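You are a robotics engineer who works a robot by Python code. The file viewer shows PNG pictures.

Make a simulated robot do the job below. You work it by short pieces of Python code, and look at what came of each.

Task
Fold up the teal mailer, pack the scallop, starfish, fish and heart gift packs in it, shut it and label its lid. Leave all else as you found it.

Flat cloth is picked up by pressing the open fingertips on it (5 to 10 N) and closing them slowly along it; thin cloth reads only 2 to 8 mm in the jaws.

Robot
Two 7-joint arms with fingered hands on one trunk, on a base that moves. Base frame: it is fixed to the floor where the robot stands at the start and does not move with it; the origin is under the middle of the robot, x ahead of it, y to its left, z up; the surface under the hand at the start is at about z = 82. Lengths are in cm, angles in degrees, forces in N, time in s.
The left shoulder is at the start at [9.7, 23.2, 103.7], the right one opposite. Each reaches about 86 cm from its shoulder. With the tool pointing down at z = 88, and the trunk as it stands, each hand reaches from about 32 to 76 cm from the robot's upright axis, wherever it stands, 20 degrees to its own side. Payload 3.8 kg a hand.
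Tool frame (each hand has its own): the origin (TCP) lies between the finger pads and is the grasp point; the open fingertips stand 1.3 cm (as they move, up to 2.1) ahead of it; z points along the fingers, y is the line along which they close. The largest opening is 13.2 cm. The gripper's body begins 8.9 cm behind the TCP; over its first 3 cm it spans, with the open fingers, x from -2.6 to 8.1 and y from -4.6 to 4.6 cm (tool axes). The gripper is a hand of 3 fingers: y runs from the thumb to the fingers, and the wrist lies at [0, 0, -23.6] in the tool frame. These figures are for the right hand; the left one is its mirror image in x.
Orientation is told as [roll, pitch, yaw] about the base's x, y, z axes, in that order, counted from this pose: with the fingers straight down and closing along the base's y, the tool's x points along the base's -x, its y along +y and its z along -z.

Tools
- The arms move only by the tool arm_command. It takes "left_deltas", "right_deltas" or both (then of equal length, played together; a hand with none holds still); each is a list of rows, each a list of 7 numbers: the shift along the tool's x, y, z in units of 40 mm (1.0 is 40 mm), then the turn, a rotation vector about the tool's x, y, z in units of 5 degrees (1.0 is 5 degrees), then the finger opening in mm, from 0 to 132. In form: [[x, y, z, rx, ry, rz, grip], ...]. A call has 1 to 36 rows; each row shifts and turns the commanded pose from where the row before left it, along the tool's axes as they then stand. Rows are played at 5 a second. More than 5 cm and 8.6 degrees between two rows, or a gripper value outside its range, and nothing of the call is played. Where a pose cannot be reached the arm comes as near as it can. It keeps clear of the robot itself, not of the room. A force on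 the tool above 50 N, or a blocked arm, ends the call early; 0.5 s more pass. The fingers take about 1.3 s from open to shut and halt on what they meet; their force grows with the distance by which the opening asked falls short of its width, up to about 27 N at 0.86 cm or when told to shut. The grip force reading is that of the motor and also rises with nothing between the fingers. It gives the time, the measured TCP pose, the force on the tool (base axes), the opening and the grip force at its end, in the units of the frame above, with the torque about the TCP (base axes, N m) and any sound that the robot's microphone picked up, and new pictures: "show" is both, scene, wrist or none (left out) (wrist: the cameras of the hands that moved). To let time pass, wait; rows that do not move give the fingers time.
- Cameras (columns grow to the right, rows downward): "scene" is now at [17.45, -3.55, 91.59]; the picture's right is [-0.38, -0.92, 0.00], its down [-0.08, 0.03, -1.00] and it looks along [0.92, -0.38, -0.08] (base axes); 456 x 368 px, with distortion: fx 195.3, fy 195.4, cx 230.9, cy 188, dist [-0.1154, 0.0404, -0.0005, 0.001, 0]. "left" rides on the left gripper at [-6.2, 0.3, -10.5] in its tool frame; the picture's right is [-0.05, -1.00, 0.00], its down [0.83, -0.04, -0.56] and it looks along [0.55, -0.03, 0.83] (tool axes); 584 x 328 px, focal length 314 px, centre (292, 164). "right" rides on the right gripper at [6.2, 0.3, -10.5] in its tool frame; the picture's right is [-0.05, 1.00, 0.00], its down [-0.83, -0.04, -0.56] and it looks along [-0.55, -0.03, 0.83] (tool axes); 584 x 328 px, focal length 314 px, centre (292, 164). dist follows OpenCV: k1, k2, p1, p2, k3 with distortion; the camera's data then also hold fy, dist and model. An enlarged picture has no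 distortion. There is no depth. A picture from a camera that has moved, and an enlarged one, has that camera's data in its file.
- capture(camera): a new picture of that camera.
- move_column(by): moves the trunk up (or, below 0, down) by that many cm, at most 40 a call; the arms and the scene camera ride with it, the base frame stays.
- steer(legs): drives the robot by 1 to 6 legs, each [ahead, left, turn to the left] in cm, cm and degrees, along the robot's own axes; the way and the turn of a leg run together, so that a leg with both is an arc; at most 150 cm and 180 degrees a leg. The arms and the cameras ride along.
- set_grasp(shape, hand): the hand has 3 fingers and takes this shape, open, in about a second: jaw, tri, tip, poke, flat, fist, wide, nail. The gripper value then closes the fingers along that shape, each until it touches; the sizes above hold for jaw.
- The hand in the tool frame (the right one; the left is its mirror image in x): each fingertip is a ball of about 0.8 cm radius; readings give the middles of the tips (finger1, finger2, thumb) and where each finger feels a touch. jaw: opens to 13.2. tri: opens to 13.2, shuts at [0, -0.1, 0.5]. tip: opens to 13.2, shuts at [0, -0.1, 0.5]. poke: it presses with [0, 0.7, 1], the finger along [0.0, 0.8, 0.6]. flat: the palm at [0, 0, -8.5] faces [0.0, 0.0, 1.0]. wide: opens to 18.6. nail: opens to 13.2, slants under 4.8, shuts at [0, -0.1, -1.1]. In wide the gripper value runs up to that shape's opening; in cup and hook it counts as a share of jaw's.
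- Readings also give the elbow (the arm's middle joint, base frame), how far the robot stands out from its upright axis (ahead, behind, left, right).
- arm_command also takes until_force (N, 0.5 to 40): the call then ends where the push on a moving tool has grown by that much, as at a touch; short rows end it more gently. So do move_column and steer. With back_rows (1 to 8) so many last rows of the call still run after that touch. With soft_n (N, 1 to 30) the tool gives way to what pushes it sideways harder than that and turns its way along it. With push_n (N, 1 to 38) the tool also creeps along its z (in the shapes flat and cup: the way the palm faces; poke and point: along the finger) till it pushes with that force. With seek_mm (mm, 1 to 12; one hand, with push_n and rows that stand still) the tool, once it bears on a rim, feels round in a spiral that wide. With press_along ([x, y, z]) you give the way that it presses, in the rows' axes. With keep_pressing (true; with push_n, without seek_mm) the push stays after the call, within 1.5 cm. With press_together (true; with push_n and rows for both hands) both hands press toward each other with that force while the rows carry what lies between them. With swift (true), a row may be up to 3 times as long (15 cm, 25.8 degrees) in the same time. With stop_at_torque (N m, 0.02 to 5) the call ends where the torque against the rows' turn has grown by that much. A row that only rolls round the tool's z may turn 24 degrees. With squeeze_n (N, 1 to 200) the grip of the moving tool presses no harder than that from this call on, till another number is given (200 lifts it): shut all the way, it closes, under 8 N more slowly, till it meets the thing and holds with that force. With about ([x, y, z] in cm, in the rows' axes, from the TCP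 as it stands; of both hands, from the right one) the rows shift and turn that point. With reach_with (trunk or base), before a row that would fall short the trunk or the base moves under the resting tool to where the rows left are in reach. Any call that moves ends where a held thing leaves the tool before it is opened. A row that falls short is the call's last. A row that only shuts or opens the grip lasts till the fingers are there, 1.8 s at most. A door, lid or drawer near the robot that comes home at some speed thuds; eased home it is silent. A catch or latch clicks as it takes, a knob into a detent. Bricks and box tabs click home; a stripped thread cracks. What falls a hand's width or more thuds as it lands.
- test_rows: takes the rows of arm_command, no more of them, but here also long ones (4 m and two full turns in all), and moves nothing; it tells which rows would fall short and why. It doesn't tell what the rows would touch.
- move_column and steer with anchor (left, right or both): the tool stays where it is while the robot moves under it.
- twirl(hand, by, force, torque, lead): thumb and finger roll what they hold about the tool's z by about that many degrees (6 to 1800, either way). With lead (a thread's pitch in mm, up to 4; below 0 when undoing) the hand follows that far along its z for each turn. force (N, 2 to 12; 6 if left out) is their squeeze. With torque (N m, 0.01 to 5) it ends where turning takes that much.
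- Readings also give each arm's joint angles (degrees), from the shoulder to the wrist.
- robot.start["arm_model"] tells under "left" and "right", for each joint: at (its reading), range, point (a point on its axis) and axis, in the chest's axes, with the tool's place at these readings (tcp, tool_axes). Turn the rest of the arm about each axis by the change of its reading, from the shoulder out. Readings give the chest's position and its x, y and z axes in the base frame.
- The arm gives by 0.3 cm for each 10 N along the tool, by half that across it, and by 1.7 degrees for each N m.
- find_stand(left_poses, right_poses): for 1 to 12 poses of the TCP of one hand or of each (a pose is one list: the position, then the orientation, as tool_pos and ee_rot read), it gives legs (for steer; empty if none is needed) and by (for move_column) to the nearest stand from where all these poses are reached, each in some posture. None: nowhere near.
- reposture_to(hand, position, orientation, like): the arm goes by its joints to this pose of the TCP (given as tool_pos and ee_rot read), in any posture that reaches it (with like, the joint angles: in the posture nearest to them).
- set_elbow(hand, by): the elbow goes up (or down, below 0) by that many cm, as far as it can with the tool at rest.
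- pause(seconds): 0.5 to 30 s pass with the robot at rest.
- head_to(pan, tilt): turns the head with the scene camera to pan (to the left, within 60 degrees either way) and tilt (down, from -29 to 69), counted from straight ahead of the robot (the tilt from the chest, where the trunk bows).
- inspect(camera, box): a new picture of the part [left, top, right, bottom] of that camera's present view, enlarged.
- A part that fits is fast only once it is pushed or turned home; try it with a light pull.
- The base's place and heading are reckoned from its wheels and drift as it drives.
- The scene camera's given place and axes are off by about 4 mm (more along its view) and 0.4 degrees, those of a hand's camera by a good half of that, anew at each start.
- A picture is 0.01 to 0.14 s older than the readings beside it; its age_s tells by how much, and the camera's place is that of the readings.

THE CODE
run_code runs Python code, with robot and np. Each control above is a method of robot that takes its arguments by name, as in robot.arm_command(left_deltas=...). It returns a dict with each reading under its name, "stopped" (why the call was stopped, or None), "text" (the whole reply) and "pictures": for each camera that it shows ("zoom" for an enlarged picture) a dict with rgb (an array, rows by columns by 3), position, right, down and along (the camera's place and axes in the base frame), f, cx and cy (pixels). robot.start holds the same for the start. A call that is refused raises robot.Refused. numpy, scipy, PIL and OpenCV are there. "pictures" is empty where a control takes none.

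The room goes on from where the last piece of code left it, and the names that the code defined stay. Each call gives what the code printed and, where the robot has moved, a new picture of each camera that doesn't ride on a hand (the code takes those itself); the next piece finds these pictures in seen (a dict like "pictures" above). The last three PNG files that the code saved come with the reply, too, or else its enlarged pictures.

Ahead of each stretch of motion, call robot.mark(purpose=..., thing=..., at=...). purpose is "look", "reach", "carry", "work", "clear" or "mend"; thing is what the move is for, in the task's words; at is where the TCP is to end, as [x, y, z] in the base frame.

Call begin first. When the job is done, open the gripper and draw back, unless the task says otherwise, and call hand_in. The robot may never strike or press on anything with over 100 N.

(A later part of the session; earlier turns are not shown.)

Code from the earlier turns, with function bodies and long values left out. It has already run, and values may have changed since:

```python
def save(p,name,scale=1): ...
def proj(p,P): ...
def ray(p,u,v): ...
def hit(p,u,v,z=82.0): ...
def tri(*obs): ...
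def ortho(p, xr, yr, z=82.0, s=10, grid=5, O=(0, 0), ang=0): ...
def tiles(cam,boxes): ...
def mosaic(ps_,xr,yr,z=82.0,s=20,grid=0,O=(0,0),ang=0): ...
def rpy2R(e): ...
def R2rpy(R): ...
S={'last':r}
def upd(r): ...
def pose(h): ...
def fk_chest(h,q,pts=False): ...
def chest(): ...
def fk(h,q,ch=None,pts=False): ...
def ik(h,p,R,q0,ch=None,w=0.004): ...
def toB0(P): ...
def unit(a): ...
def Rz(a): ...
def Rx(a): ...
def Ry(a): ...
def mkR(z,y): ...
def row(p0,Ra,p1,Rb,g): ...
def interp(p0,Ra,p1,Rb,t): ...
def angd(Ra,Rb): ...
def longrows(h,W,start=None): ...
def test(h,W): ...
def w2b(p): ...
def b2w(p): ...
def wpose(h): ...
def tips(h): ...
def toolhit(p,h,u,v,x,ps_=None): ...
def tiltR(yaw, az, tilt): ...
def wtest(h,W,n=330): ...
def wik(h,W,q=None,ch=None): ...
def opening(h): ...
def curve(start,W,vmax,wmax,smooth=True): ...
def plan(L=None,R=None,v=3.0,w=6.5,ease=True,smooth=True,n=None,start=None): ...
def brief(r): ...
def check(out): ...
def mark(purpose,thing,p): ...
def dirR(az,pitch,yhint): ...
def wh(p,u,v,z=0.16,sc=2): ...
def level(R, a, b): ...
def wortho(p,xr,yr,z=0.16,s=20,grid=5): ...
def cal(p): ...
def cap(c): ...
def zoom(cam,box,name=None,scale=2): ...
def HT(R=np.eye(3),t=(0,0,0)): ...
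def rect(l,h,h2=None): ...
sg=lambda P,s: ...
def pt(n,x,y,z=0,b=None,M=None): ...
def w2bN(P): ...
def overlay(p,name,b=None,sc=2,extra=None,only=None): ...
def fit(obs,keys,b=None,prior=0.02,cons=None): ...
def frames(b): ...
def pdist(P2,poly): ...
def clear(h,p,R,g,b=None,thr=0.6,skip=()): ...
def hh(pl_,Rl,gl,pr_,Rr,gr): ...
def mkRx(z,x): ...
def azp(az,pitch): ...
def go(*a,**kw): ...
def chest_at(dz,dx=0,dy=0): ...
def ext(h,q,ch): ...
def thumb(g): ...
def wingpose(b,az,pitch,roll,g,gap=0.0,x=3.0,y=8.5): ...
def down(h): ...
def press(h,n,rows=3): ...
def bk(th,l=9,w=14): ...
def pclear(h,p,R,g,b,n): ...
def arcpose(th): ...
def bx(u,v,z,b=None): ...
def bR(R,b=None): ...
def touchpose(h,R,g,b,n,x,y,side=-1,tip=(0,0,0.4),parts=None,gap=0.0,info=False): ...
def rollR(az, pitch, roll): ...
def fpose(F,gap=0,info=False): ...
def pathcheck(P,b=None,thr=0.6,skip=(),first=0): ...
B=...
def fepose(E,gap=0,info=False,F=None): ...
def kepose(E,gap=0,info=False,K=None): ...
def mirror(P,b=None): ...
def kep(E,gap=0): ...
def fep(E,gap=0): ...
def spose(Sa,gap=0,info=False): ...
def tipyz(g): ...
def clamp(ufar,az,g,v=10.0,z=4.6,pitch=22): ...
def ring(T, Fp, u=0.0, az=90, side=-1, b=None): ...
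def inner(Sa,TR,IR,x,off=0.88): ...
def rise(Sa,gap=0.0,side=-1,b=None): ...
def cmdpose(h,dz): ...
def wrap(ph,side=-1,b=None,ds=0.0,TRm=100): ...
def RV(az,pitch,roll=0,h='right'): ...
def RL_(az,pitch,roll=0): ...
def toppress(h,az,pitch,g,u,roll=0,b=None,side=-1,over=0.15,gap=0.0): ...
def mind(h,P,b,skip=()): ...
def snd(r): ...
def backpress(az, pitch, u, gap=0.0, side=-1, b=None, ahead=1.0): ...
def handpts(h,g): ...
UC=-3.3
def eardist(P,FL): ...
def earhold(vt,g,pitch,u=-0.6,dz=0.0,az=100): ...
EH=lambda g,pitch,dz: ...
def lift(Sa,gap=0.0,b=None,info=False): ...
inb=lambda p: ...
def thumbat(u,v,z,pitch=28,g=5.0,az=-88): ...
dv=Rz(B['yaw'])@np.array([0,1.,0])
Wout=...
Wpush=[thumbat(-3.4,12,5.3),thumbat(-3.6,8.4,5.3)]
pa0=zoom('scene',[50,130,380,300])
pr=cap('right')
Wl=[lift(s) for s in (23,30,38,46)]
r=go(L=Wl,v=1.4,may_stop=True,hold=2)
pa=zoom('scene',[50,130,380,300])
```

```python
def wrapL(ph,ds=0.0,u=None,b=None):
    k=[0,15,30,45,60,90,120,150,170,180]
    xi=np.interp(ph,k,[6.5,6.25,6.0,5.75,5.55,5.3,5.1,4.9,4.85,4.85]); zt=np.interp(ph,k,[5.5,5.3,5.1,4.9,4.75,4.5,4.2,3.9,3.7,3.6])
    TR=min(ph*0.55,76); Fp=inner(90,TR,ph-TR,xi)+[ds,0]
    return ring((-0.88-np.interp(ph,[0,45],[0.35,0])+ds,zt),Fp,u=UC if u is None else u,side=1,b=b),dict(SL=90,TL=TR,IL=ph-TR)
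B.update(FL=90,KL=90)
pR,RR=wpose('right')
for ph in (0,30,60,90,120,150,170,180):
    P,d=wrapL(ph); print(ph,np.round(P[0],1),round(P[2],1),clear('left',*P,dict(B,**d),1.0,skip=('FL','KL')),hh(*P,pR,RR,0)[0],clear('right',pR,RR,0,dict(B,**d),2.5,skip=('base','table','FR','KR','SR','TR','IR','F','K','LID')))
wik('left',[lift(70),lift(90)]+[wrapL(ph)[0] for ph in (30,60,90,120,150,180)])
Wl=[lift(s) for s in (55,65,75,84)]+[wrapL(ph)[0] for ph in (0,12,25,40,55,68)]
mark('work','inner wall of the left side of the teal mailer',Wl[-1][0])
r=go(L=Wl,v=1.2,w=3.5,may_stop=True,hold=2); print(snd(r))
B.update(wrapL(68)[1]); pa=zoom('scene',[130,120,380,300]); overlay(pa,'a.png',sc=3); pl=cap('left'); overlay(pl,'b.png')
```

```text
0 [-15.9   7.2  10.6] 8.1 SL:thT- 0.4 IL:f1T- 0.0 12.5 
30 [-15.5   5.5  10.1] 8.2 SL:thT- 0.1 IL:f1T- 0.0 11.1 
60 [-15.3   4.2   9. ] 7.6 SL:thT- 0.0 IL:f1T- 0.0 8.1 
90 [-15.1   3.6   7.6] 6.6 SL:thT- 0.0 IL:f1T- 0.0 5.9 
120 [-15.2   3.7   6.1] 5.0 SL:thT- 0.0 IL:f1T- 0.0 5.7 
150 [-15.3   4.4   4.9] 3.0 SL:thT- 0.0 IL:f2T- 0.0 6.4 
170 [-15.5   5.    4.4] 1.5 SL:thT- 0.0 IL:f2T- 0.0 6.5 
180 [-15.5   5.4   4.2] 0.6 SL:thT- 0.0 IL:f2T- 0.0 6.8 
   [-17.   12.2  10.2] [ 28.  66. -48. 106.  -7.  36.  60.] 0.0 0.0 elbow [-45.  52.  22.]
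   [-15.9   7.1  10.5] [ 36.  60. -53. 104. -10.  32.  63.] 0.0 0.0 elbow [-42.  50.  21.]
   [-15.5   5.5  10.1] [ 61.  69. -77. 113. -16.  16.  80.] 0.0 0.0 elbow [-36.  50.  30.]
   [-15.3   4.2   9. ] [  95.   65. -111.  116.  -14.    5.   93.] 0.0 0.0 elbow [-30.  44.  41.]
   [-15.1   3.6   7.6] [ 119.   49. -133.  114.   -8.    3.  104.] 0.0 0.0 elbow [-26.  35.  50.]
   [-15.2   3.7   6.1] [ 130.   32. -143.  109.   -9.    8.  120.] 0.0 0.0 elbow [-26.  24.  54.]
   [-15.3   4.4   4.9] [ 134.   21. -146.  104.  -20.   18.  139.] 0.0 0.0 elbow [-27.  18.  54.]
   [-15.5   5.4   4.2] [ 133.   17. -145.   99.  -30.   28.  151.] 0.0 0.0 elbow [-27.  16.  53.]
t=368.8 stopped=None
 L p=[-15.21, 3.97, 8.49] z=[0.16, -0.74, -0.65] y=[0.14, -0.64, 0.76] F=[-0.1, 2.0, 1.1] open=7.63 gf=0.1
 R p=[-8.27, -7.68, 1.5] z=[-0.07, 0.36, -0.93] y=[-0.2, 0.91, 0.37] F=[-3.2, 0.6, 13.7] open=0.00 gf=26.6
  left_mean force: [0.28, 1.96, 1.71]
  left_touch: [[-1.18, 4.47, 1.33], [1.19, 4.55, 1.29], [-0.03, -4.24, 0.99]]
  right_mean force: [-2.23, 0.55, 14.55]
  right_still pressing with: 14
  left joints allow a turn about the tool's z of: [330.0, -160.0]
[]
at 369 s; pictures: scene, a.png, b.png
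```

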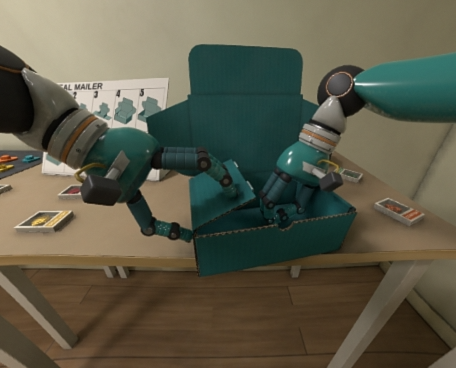

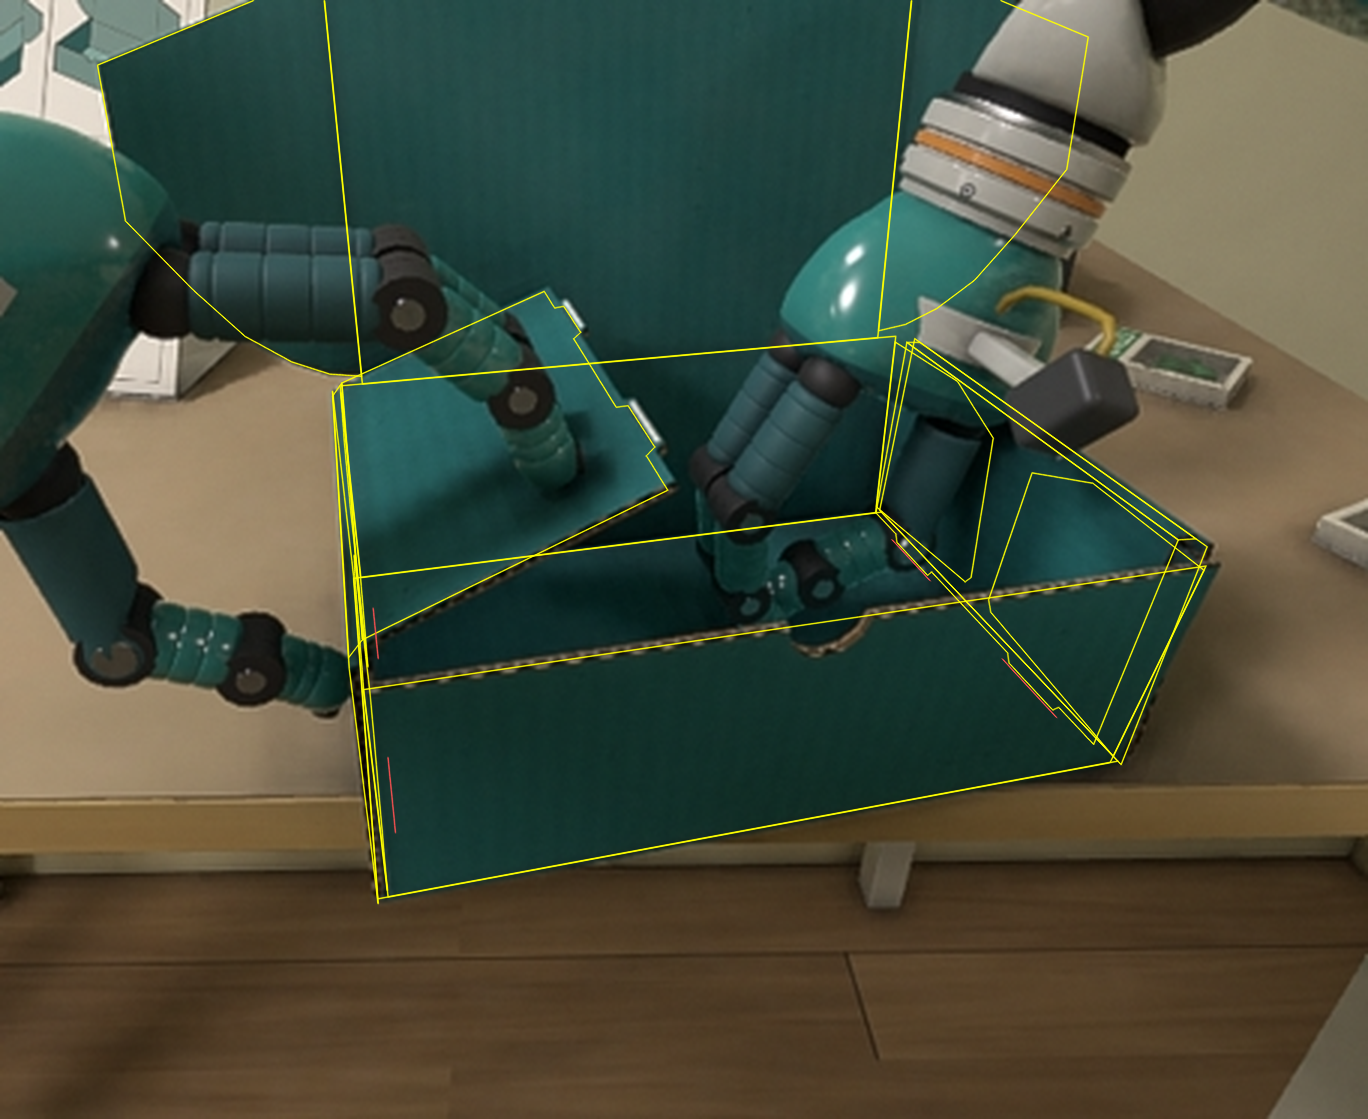

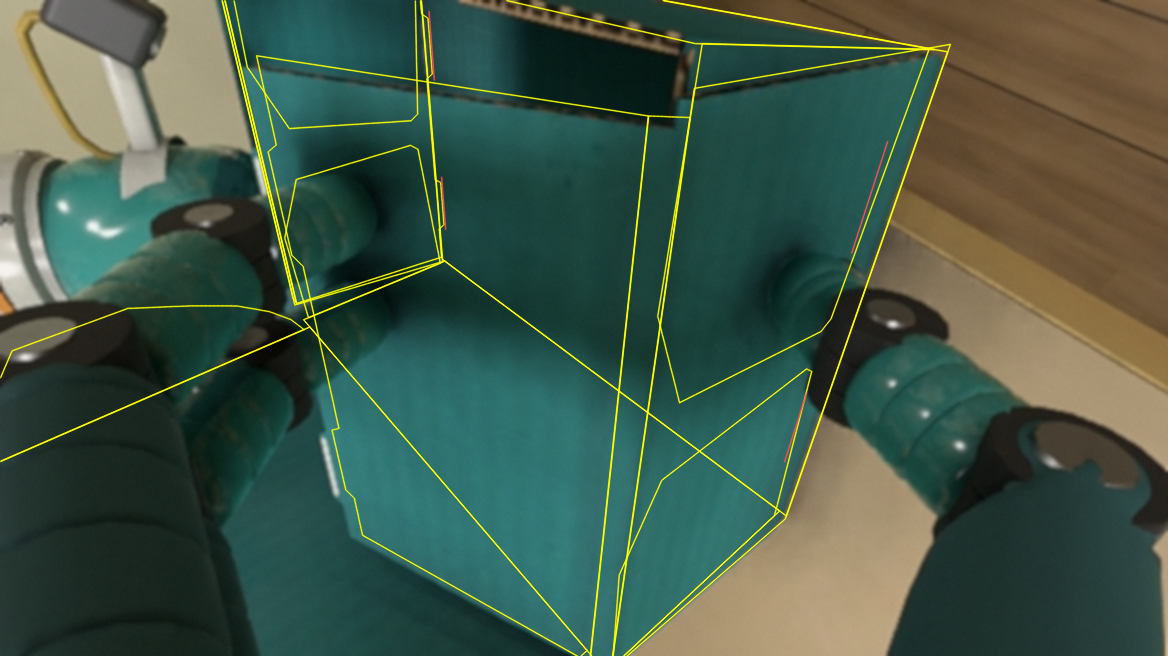

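```python
Wl=[wrapL(ph,ds=0.03)[0] for ph in (80,95,110,125,140,155,168)]
Pf=ring((-0.83,3.4),(1.53,3.4),u=UC,side=1); Wl+=[(Pf[0],Pf[1],0.5)]
mark('work','inner wall of the left side of the teal mailer',Wl[-1][0])
r=go(L=Wl,v=0.8,w=4,may_stop=True,hold=2,squeeze_n=9); print(snd(r),r['left_fingertips'])
B.update(TL=76,IL=104); pa=zoom('scene',[130,120,380,300]); overlay(pa,'a.png',sc=3); pr=cap('right'); save(pr,'b.png',2); pz3=zoom('scene',[165,190,235,250],'c.png',2.3)
```

```text
t=372.5 stopped=None
 L p=[-15.66, 5.13, 3.94] z=[0.0, 0.01, -1.0] y=[0.21, -0.98, -0.01] F=[0.6, -3.0, 0.5] open=2.50 gf=9.4
 R p=[-8.26, -7.69, 1.5] z=[-0.07, 0.36, -0.93] y=[-0.2, 0.91, 0.37] F=[-3.1, -0.1, 14.2] open=0.00 gf=27.0
  left_mean force: [0.35, -3.05, 0.63]
  left_touch: [[-1.13, 1.31, 0.65], [1.06, 1.29, 0.6], [-0.01, -0.8, 0.18]]
  right_mean force: [-2.02, 0.97, 13.74]
  right_still pressing with: 14
  left joints allow a turn about the tool's z of: [350.0, -20.0]
[] [[-1.15, 1.91, 0.43], [1.16, 1.87, 0.46], [-0.01, -1.6, 0.26]]
at 372 s; pictures: scene, a.png, b.png, c.png
```

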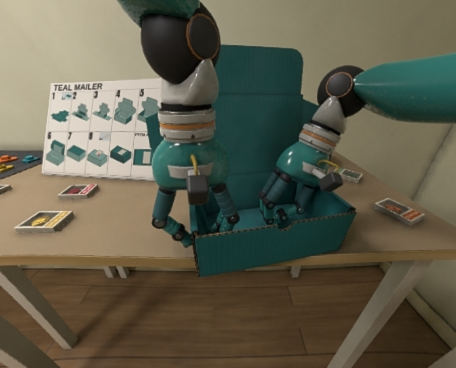

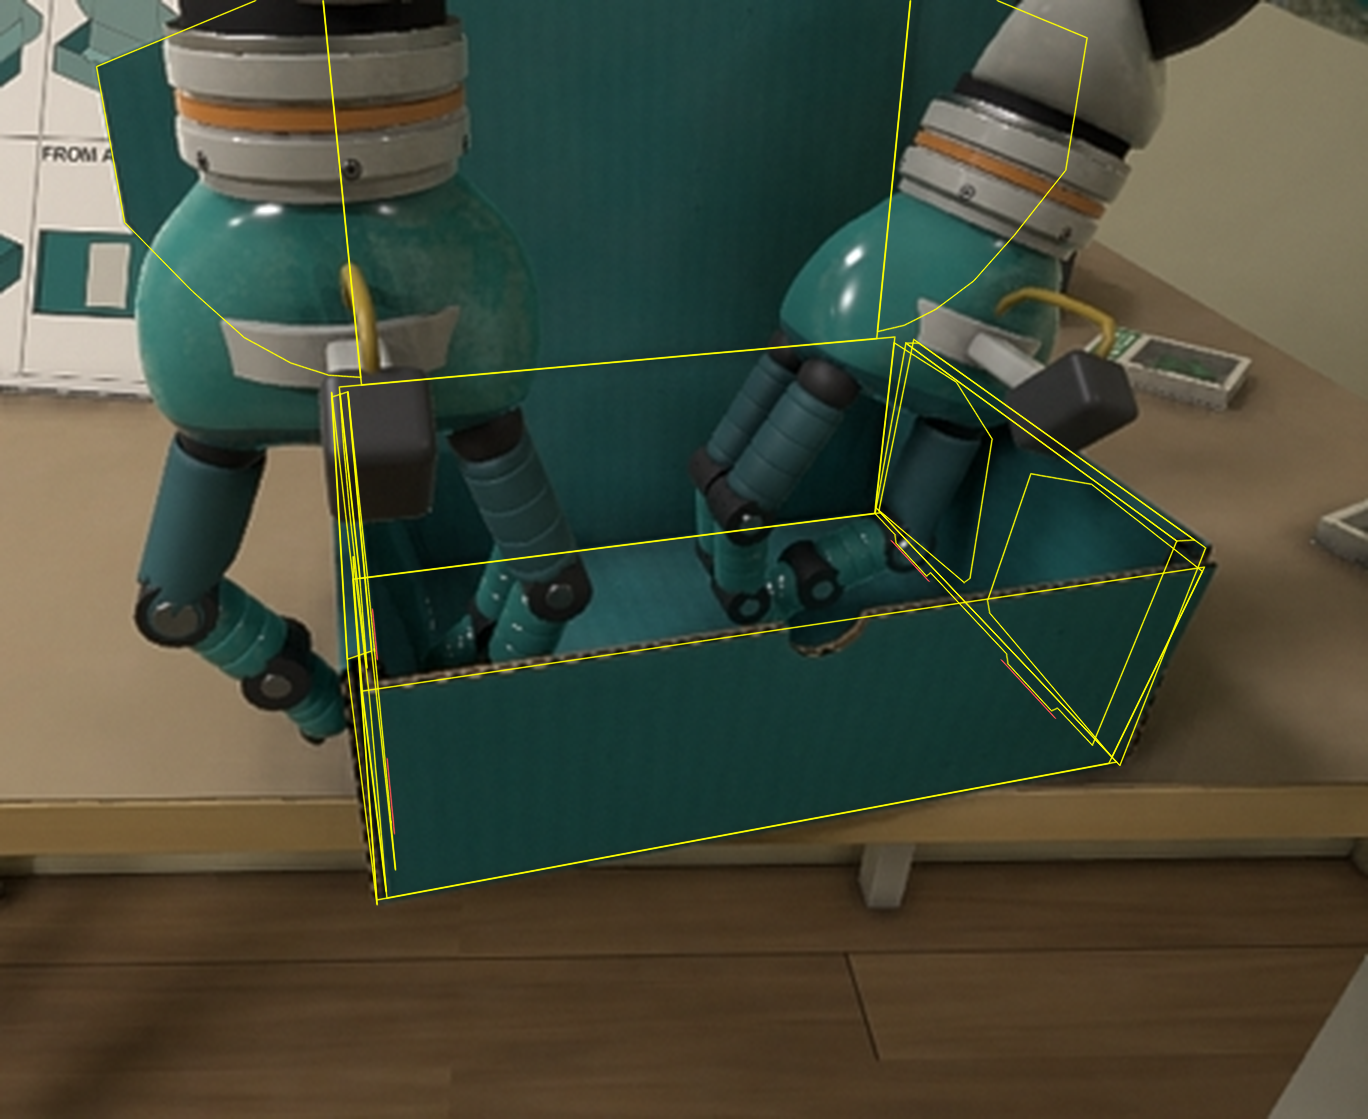

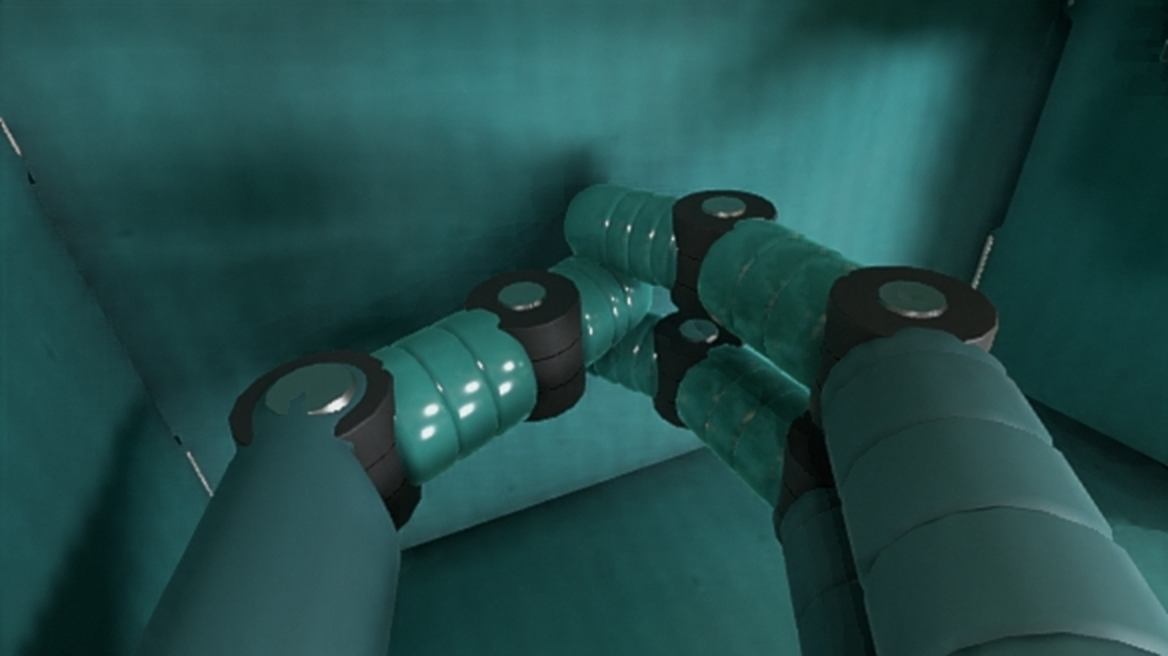

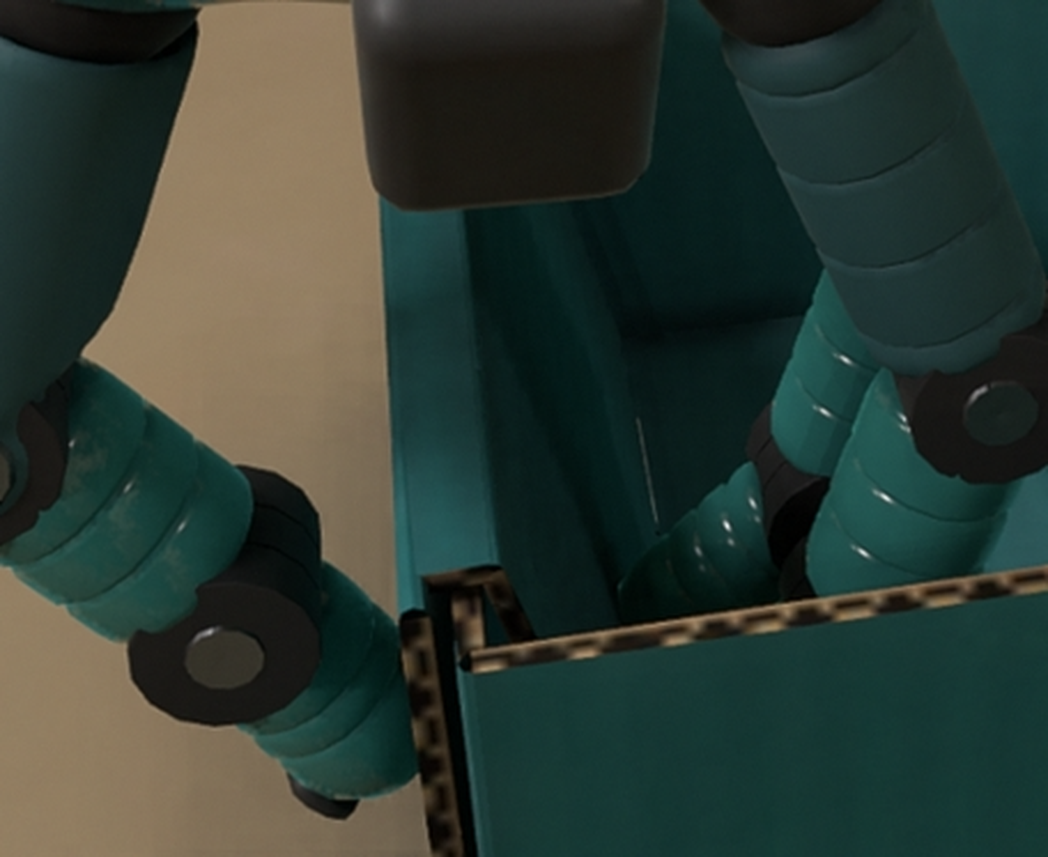

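```python
r=upd(robot.arm_command(left_deltas=[[0,0,0,0,0,0,g] for g in (15,10,5,5,5)],squeeze_n=22)); S['g']['left']=0.5; brief(r); print(snd(r),r['left_fingertips'])
pz1=zoom('right',[470,0,584,160],'b.png',1.8); pz3=zoom('scene',[175,200,225,245],'c.png',2.3)
```

```text
t=374.0 stopped=None
 L p=[-15.67, 5.38, 3.95] z=[0.0, 0.01, -1.0] y=[0.21, -0.98, -0.01] F=[-1.8, 1.9, 0.2] open=1.31 gf=22.4
 R p=[-8.21, -7.48, 1.46] z=[-0.07, 0.36, -0.93] y=[-0.2, 0.91, 0.37] F=[-1.4, -0.9, 13.2] open=0.00 gf=27.3
  left_mean force: [-0.21, -0.81, 0.49]
  left_touch: [[-1.28, 0.51, 0.38], [1.08, 0.49, 0.36], [0.0, -0.4, 0.11]]
  right_mean force: [-1.85, 0.56, 13.88]
  right_still pressing with: 14
  left joints allow a turn about the tool's z of: [350.0, -20.0]
[] [[-1.16, 1.08, 0.34], [1.18, 1.1, 0.31], [-0.04, -0.96, 0.22]]
at 374 s; pictures: scene, b.png, c.png
```

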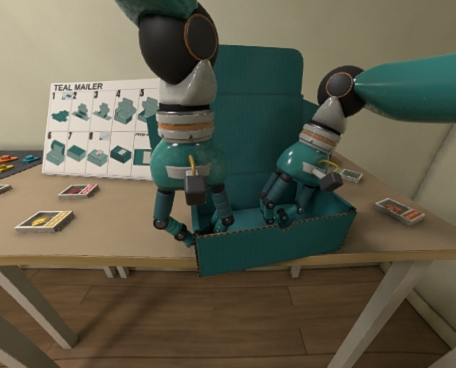

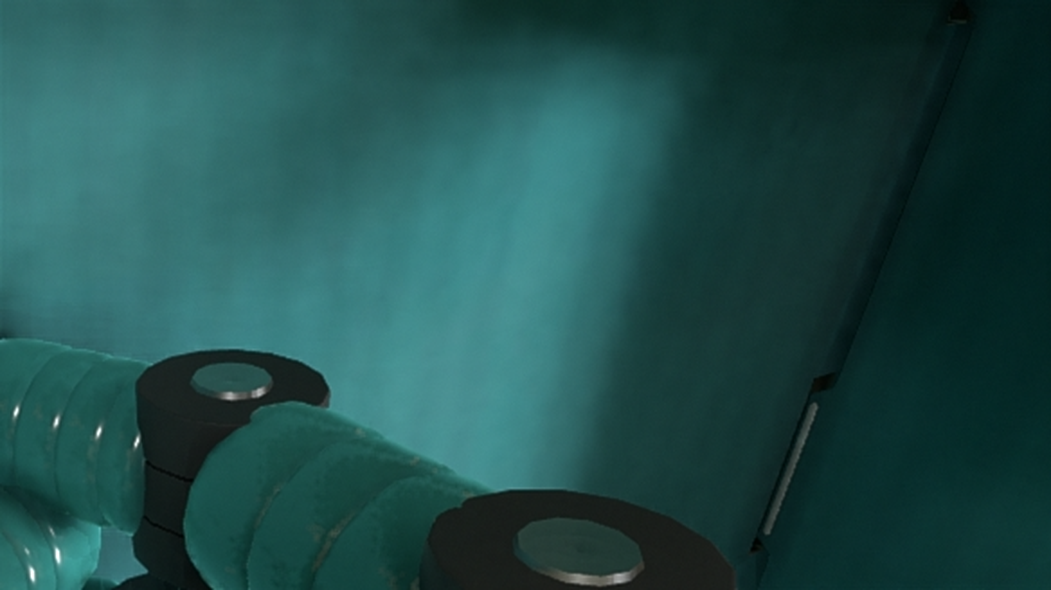

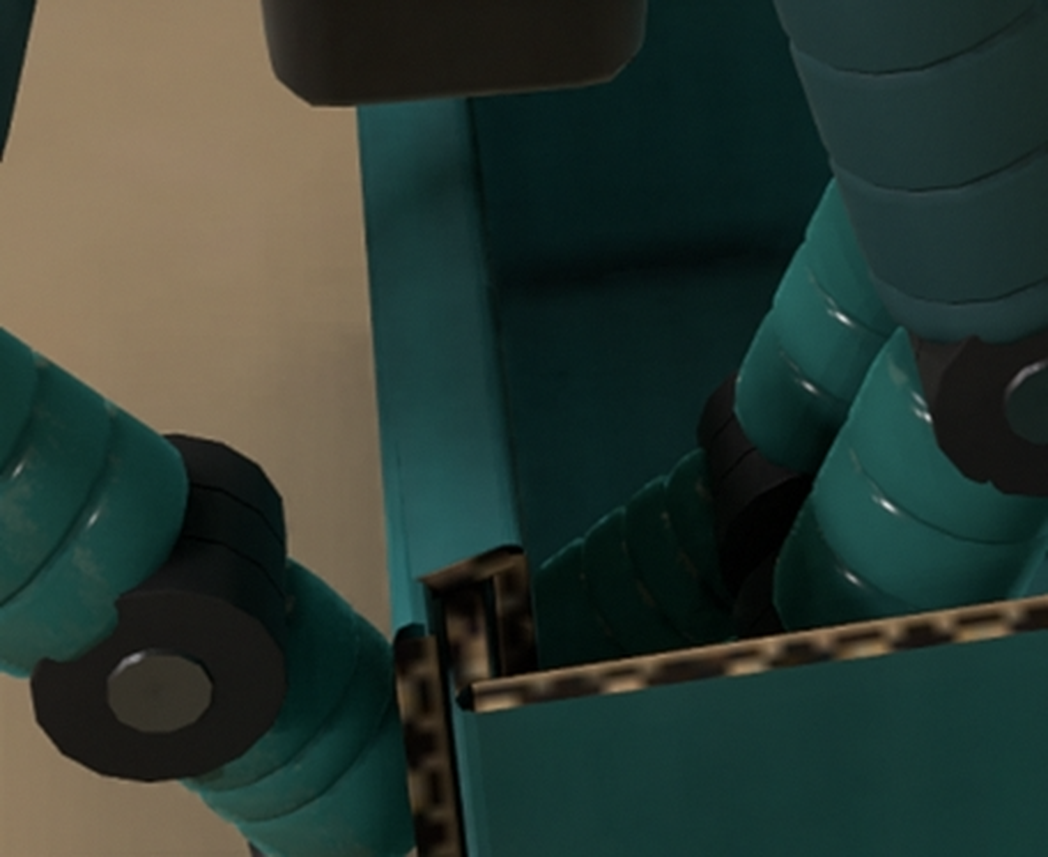

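```python
pL,RL=wpose('left'); pR,RR=wpose('right'); du=Rz(B['yaw'])@np.array([1.,0,0]); dv=Rz(B['yaw'])@np.array([0,1.,0])
print('pinch inner face',inb(pL+RL[:,1]*0.5))
def backR(az,pitch,u,gap,vc=10.8):
    R=bR(RV(az,pitch)); return bx(u,vc,8.66+0.95+gap)-R@np.array([0,-1.33,-0.92]),R,0.0
best=[]
for az in (74,78,82,86):
    for pitch in (36,42,48):
        for u in (3.0,3.6,4.2):
            P=backR(az,pitch,u,-0.8); a=mind('right',P,B,('SL','TL','IL','KL','table')); c=hh(pL,RL,1.0,*P)
            best.append((round(float(min(a[0],c[0])),1),az,pitch,u,a,c))
best.sort(key=lambda x:-x[0])
for x in best[:8]: print(x)
Pb=backR(79,42,3.8,0.5)
W1=[(pR+[0,0,2.5],RR,0),(bx(2.0,2.0,8.5),bR(RV(84,55)),0),(Pb[0]-dv*3+[0,0,1.0],Pb[1],0),Pb]
st=cmdpose('right',0.65)
P=go(R=W1,v=2.0,dry=True,start=st); pathcheck(P,thr=0.6,first=1); print([float(hh(pL,RL,1.0,*a)[0]) for a in P['right']])
```

```text
pinch inner face [-3.44 10.75  3.95]
(0.5, 86, 36, 3.6, (1.7, 'LID:bar+'), (np.float64(0.5), 'body', 'cam'))
(0.5, 86, 36, 4.2, (1.1, 'LID:bar+'), (np.float64(0.5), 'body', 'cam'))
(0.0, 82, 36, 3.0, (2.8, 'LID:bar+'), (np.float64(0.0), 'bar', 'f1m'))
(-0.0, 82, 36, 3.6, (2.2, 'LID:bar+'), (np.float64(-0.0), 'body', 'cam'))
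(-0.0, 82, 36, 4.2, (1.6, 'LID:bar+'), (np.float64(-0.0), 'body', 'cam'))
(-0.0, 86, 36, 3.0, (2.3, 'LID:bar+'), (np.float64(-0.0), 'bar', 'f1m'))
(-0.2, 86, 42, 4.2, (1.1, 'LID:bar+'), (np.float64(-0.2), 'body', 'cam'))
(-0.3, 78, 36, 3.0, (2.9, 'WL:f2T+'), (np.float64(-0.3), 'body', 'cam'))
rows 13 test: every row is in reach
right 
right 12 [-8.5  8.1 10.5] SL:thd- 0.5 TL:thd- 0.4 IL:thd+ 0.4
[6.5, 6.4, 6.6, 6.0, 4.7, 3.7, 2.9, 2.5, 2.2, 1.8, 1.1, -0.5, -1.2]
at 374 s; pictures: scene
```

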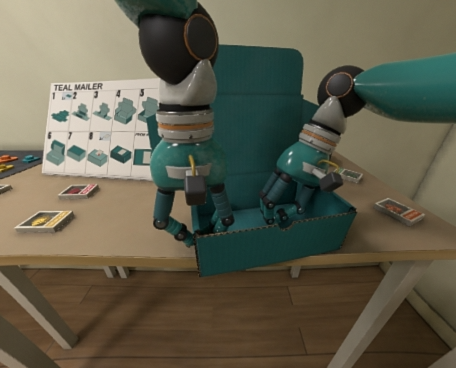

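```python
best=[]
for az in (82,86,90):
    for pitch in (26,30,34):
        for u in (3.4,3.9,4.4,4.9):
            Ps=[backR(az,pitch,u,gp) for gp in (0.5,-1.0)]; a=min(mind('right',P,B,('SL','TL','IL','KL','table')) for P in Ps); c=min(hh(pL,RL,1.0,*P) for P in Ps)
            best.append((round(float(min(a[0],c[0])),1),az,pitch,u,a,c))
best.sort(key=lambda x:-x[0])
for x in best[:10]: print(x)
```

```text
(1.1, 82, 26, 4.4, (1.4, 'LID:bar+'), (np.float64(1.1), 'body', 'cam'))
(0.9, 82, 26, 3.9, (1.9, 'LID:bar+'), (np.float64(0.9), 'bar', 'f1m'))
(0.9, 82, 26, 4.9, (0.9, 'LID:bar+'), (np.float64(1.1), 'body', 'cam'))
(0.9, 86, 26, 3.9, (1.3, 'LID:bar+'), (np.float64(0.9), 'bar', 'f1m'))
(0.9, 86, 30, 3.9, (1.3, 'LID:bar+'), (np.float64(0.9), 'bar', 'f1m'))
(0.8, 86, 26, 4.4, (0.8, 'LID:bar+'), (np.float64(1.4), 'bar', 'f1m'))
(0.8, 86, 30, 4.4, (0.8, 'LID:bar+'), (np.float64(1.2), 'body', 'cam'))
(0.8, 90, 30, 3.9, (0.8, 'LID:bar+'), (np.float64(0.9), 'bar', 'f1m'))
(0.8, 90, 34, 3.9, (0.9, 'LID:bar+'), (np.float64(0.8), 'bar', 'f1m'))
(0.7, 82, 30, 4.9, (0.9, 'LID:bar+'), (np.float64(0.7), 'body', 'cam'))
at 374 s; pictures: none, as the robot has not moved
```

```python
def backR(az,pitch,u,gap,vc=10.8):
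    R=bR(RV(az,pitch)); return bx(u,vc,8.66+0.98+gap)-R@np.array([0,-1.8,-1.42]),R,0.0
Pb=backR(86,29,4.2,0.5); Pq=backR(86,29,4.2,-0.8)
print(hh(pL,RL,1.0,*Pb),hh(pL,RL,1.0,*Pq),clear('right',*Pq,B,1.5))
W1=[(pR+[0,0,2.5],RR,0),(bx(2.6,2.0,8.5),bR(RV(88,48)),0),(Pb[0]-dv*3.5+[0,0,0.8],Pb[1],0),Pb]
P=go(R=W1,v=2.0,dry=True,start=st); bad=pathcheck(P,thr=0.35,first=1); hs=[float(hh(pL,RL,1.0,*a)[0]) for a in P['right']]; print(hs)
if bad==0 and min(hs)>0.5:
    mark('reach','top of the left inner wall of the teal mailer',Pb[0])
    r=go(R=W1,v=2.0,start=st,may_stop=True,quiet=True); print(r['stopped'])
    r=upd(robot.arm_command(left_deltas=[[0,0,0,0,0,0,5]]*2,squeeze_n=3.5)); brief(r); print(snd(r),r['right_fingertips'],Pb[0])
    pr=cap('right'); overlay(pr,'a.png'); pz3=zoom('scene',[175,200,225,245],'c.png',2.3)
```

```text
(np.float64(0.7), 'body', 'cam') (np.float64(0.6), 'body', 'cam') LID:bar+ 1.0 KL:thd- -0.5 SL:thd+ -0.6 TL:thd+ -0.8 IL:thd- -0.8
rows 13 test: every row is in reach
right 
right 12 [-8.4  8.7 11. ] TL:thd- 0.3 IL:thd- 0.3
[6.5, 6.4, 6.7, 6.1, 5.1, 4.1, 3.4, 2.9, 2.8, 2.1, 1.6, 1.3, 0.7]
at 374 s; pictures: scene
```

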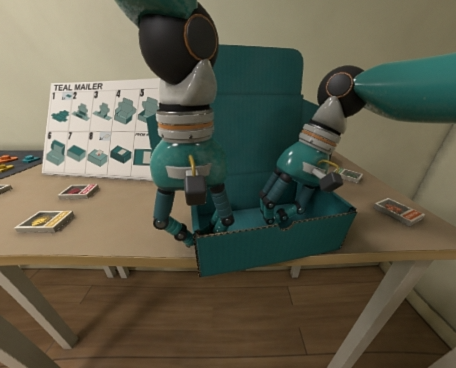

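```python
Pb=backR(87,27.5,4.2,0.6,10.7); print(hh(pL,RL,1.0,*Pb),clear('right',*Pb,B,1.5))
W1[-2:]=[(Pb[0]-dv*3.5+[0,0,0.8],Pb[1],0),Pb]
mark('reach','top of the left inner wall of the teal mailer',Pb[0])
r=go(R=W1,v=2.0,start=st,may_stop=True,quiet=True); print(r['stopped'])
r=upd(robot.arm_command(left_deltas=[[0,0,0,0,0,0,5]]*2,squeeze_n=3.5)); brief(r); print(snd(r),r['right_fingertips'],Pb[0])
pr=cap('right'); overlay(pr,'a.png'); pz3=zoom('scene',[175,200,225,245],'c.png',2.3)
```

```text
(np.float64(1.1), 'body', 'cam') LID:bar+ 1.1 KL:thd+ 0.8 SL:thd+ 0.8 TL:thd- 0.4 IL:thd- 0.4
None
t=377.8 stopped=None
 L p=[-15.68, 5.28, 4.07] z=[-0.0, 0.01, -1.0] y=[0.21, -0.98, -0.01] F=[-0.0, 1.2, 0.7] open=1.15 gf=5.2
 R p=[-8.2, 8.4, 11.07] z=[-0.15, 0.87, -0.46] y=[-0.06, 0.46, 0.89] F=[0.4, -0.4, -0.3] open=0.00 gf=27.9
  left_mean force: [0.08, 0.39, 0.91]
  left_touch: [[-1.28, 0.65, 0.42], [1.16, 0.68, 0.52], [0.03, -0.35, 0.23]]
  right_mean force: [-0.11, -0.24, 0.17]
  left joints allow a turn about the tool's z of: [350.0, -20.0]
[] [[1.22, 0.47, 0.3], [-1.14, -0.05, 0.34], [-0.02, 0.31, 0.03]] [-8.42611207  8.53320302 11.18093647]
at 378 s; pictures: scene, a.png, c.png
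```

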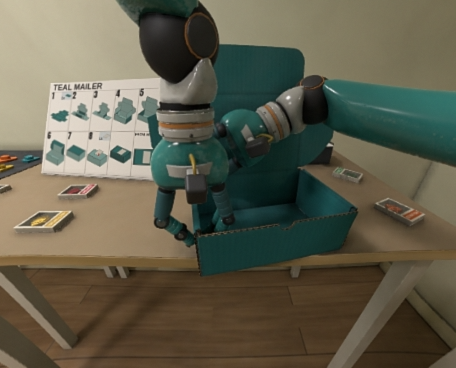

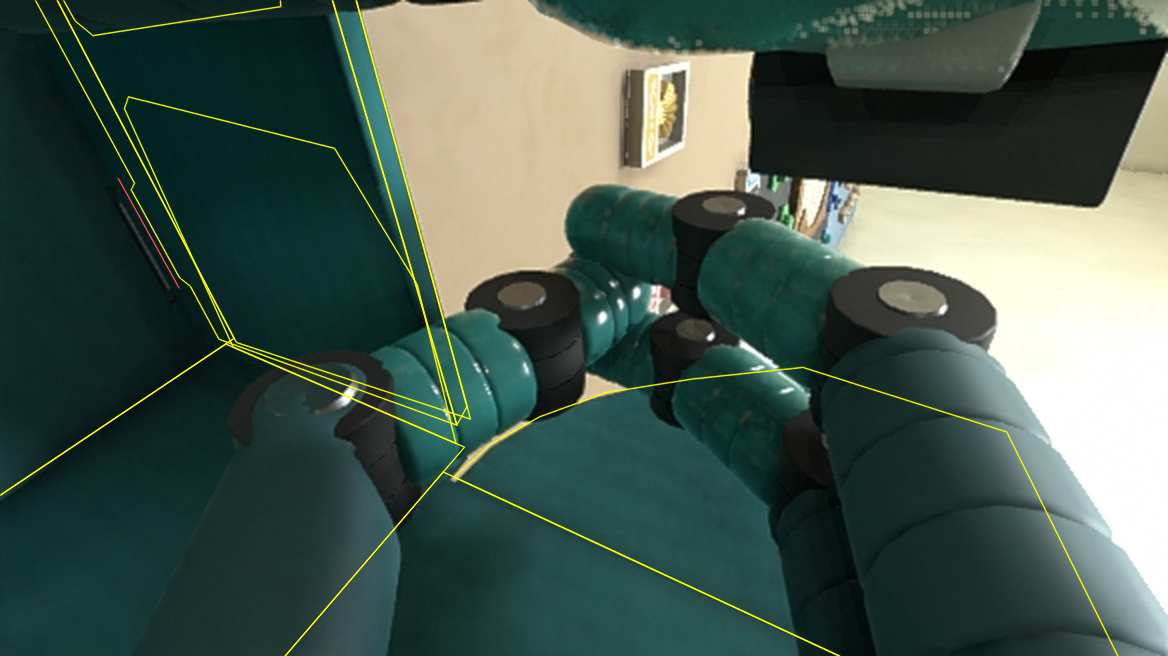

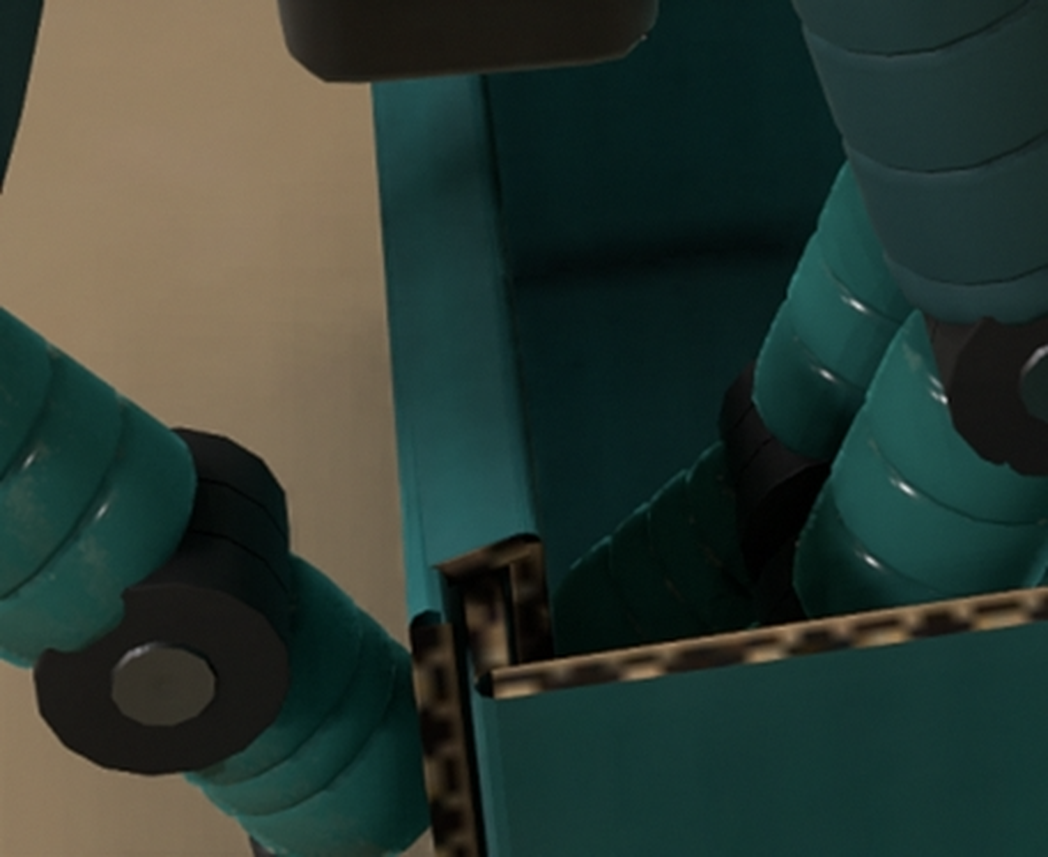

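```python
pR,RR=wpose('right')
mark('work','top of the left inner wall of the teal mailer',pR-[0,0,1.5])
r=upd(robot.arm_command(right_deltas=[[0,0,0,0,0,0,0]]*9,push_n=32,press_along=down('right'))); brief(r); print(r['right_fingertips'],snd(r))
pr=cap('right'); save(pr,'a.png',2); pz3=zoom('scene',[175,200,225,245],'c.png',2.3)
```

```text
t=380.1 stopped=None
 L p=[-15.69, 5.28, 3.78] z=[-0.0, 0.01, -1.0] y=[0.21, -0.98, -0.01] F=[1.5, 1.6, 1.7] open=0.94 gf=3.0
 R p=[-8.37, 8.47, 9.2] z=[-0.14, 0.88, -0.46] y=[-0.07, 0.45, 0.89] F=[-2.9, -4.4, 34.7] open=0.00 gf=26.9
  left_mean force: [1.34, 1.27, 1.11]
  left_touch: [[-1.2, 0.52, 0.51], [1.04, 0.5, 0.54], [0.01, -0.55, 0.2]]
  right_mean force: [-2.38, -1.88, 18.68]
  right_touch: [None, None, [-0.08, -1.37, -1.14]]
  right joints allow a turn about the tool's z of: [260.0, -100.0]
  heard: click, click
[[1.25, 0.81, 0.44], [-1.25, 0.46, 0.48], [0.01, 1.04, -0.22]] ['heard: click, click']
at 381 s; pictures: scene, a.png, c.png
```

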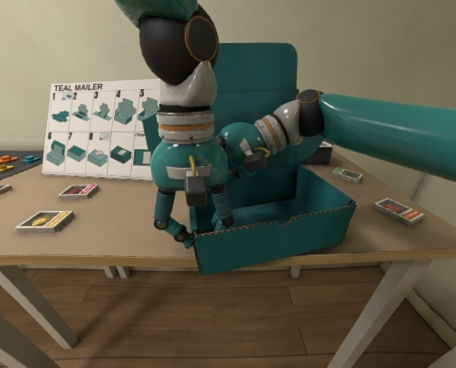

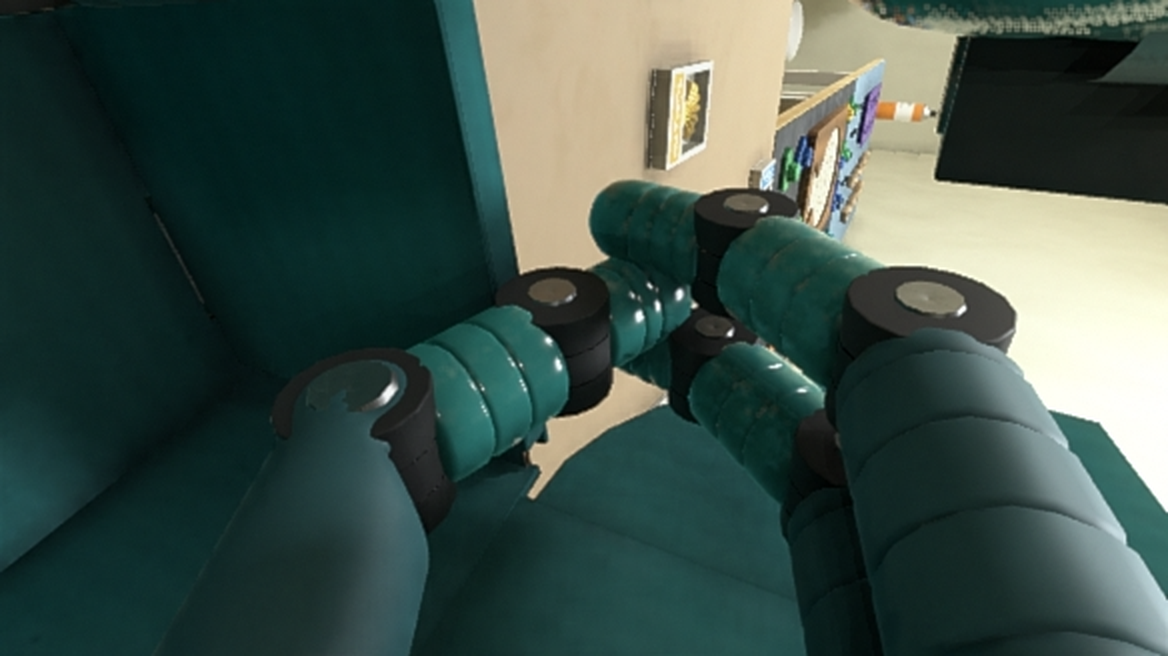

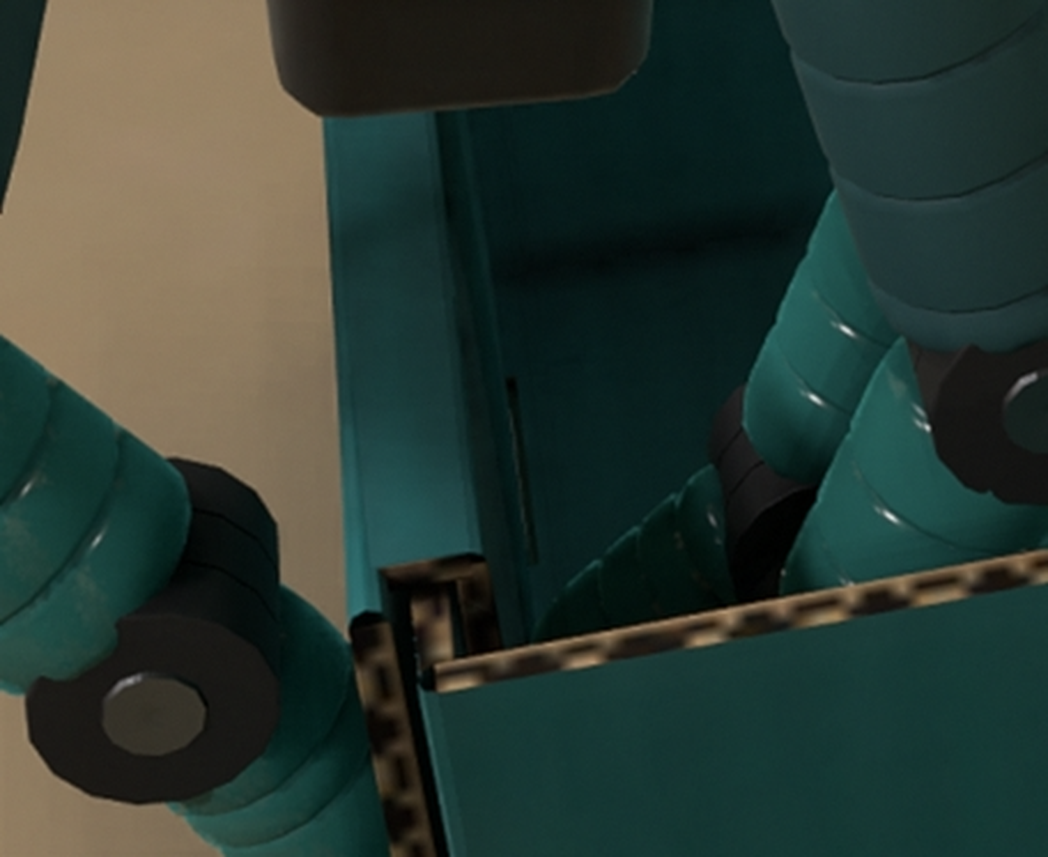

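```python
def rows_(h,W,start=None,**kw):
    out,P=plan(**{('L' if h=='left' else 'R'):W},start=start,**kw); return out[h+'_deltas'],P[h]
def both(Lr,Rr,dl=0,dr=0,gl=None,gr=None,hold=0,dry=False,**kw):
    z=lambda g:[0,0,0,0,0,0,g]
    Lr=[z(S['g']['left']*10 if gl is None else gl*10)]*dl+Lr; Rr=[z(S['g']['right']*10 if gr is None else gr*10)]*dr+Rr
    N=max(len(Lr),len(Rr))+hold; Lr=Lr+[z(Lr[-1][6])]*(N-len(Lr)); Rr=Rr+[z(Rr[-1][6])]*(N-len(Rr))
    ok,t=check({'left_deltas':Lr,'right_deltas':Rr})
    if dry or not ok:
        print('rows',N,t[:500].split('fingertips at')[0])
        if dry: return
        raise RuntimeError('not in reach')
    nc=int(np.ceil(N/36)); ch=int(np.ceil(N/nc))
    for i in range(0,N,ch):
        r=upd(robot.arm_command(left_deltas=Lr[i:i+ch],right_deltas=Rr[i:i+ch],**kw))
        if r['stopped']: break
    S['g'].update(left=Lr[-1][6]/10,right=Rr[-1][6]/10); brief(r); return r
B.update(TL=88,IL=92)
pL,RL=wpose('left'); pR,RR=wpose('right')
WRr=[(pR+[0,-0.3,2.6],RR,0),(pR+[-1.0,-6,4.5],RR,0.5),(np.array([-13,-16,16.]),RV(104,52),3),(np.array([-15,-36,15.]),RV(111,78),7),(np.array([-14.5,-48.2,11.]),RV(114.5,90),8.5)]
Rr,PR=rows_('right',WRr,cmdpose('right',1.7),v=4.2)
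pin=inb(pL); Bn=dict(B,u=-2.7,v=8.0,yaw=0); pT=bx(pin[0],pin[1],pL[2]+0.05,Bn)
Lr,PL=rows_('left',[((pL+pT)/2+[0,0,0.15],Rz(-6)@RL,0),(pT,Rz(-12.3)@RL,0)],v=1.7)
print(len(Rr),len(Lr),pT); pathcheck({'right':PR},thr=0.8,first=1)
PL2=[(pL,RL,1)]*5+PL; print([float(hh(*a,*b)[0]) for a,b in zip(PL2,PR)])
both(Lr,Rr,dl=5,gl=0,dry=True)
```

```text
17 12 [-6.18 19.16  3.83]
[1.0, 1.1, 0.6, 1.2, 3.4, 7.0, 11.4, 16.1, 21.0, 26.0, 31.0, 36.0, 40.9, 45.9, 50.9, 55.1, 57.0]
rows 17 every row is in reach
left
at 384 s; pictures: scene
```

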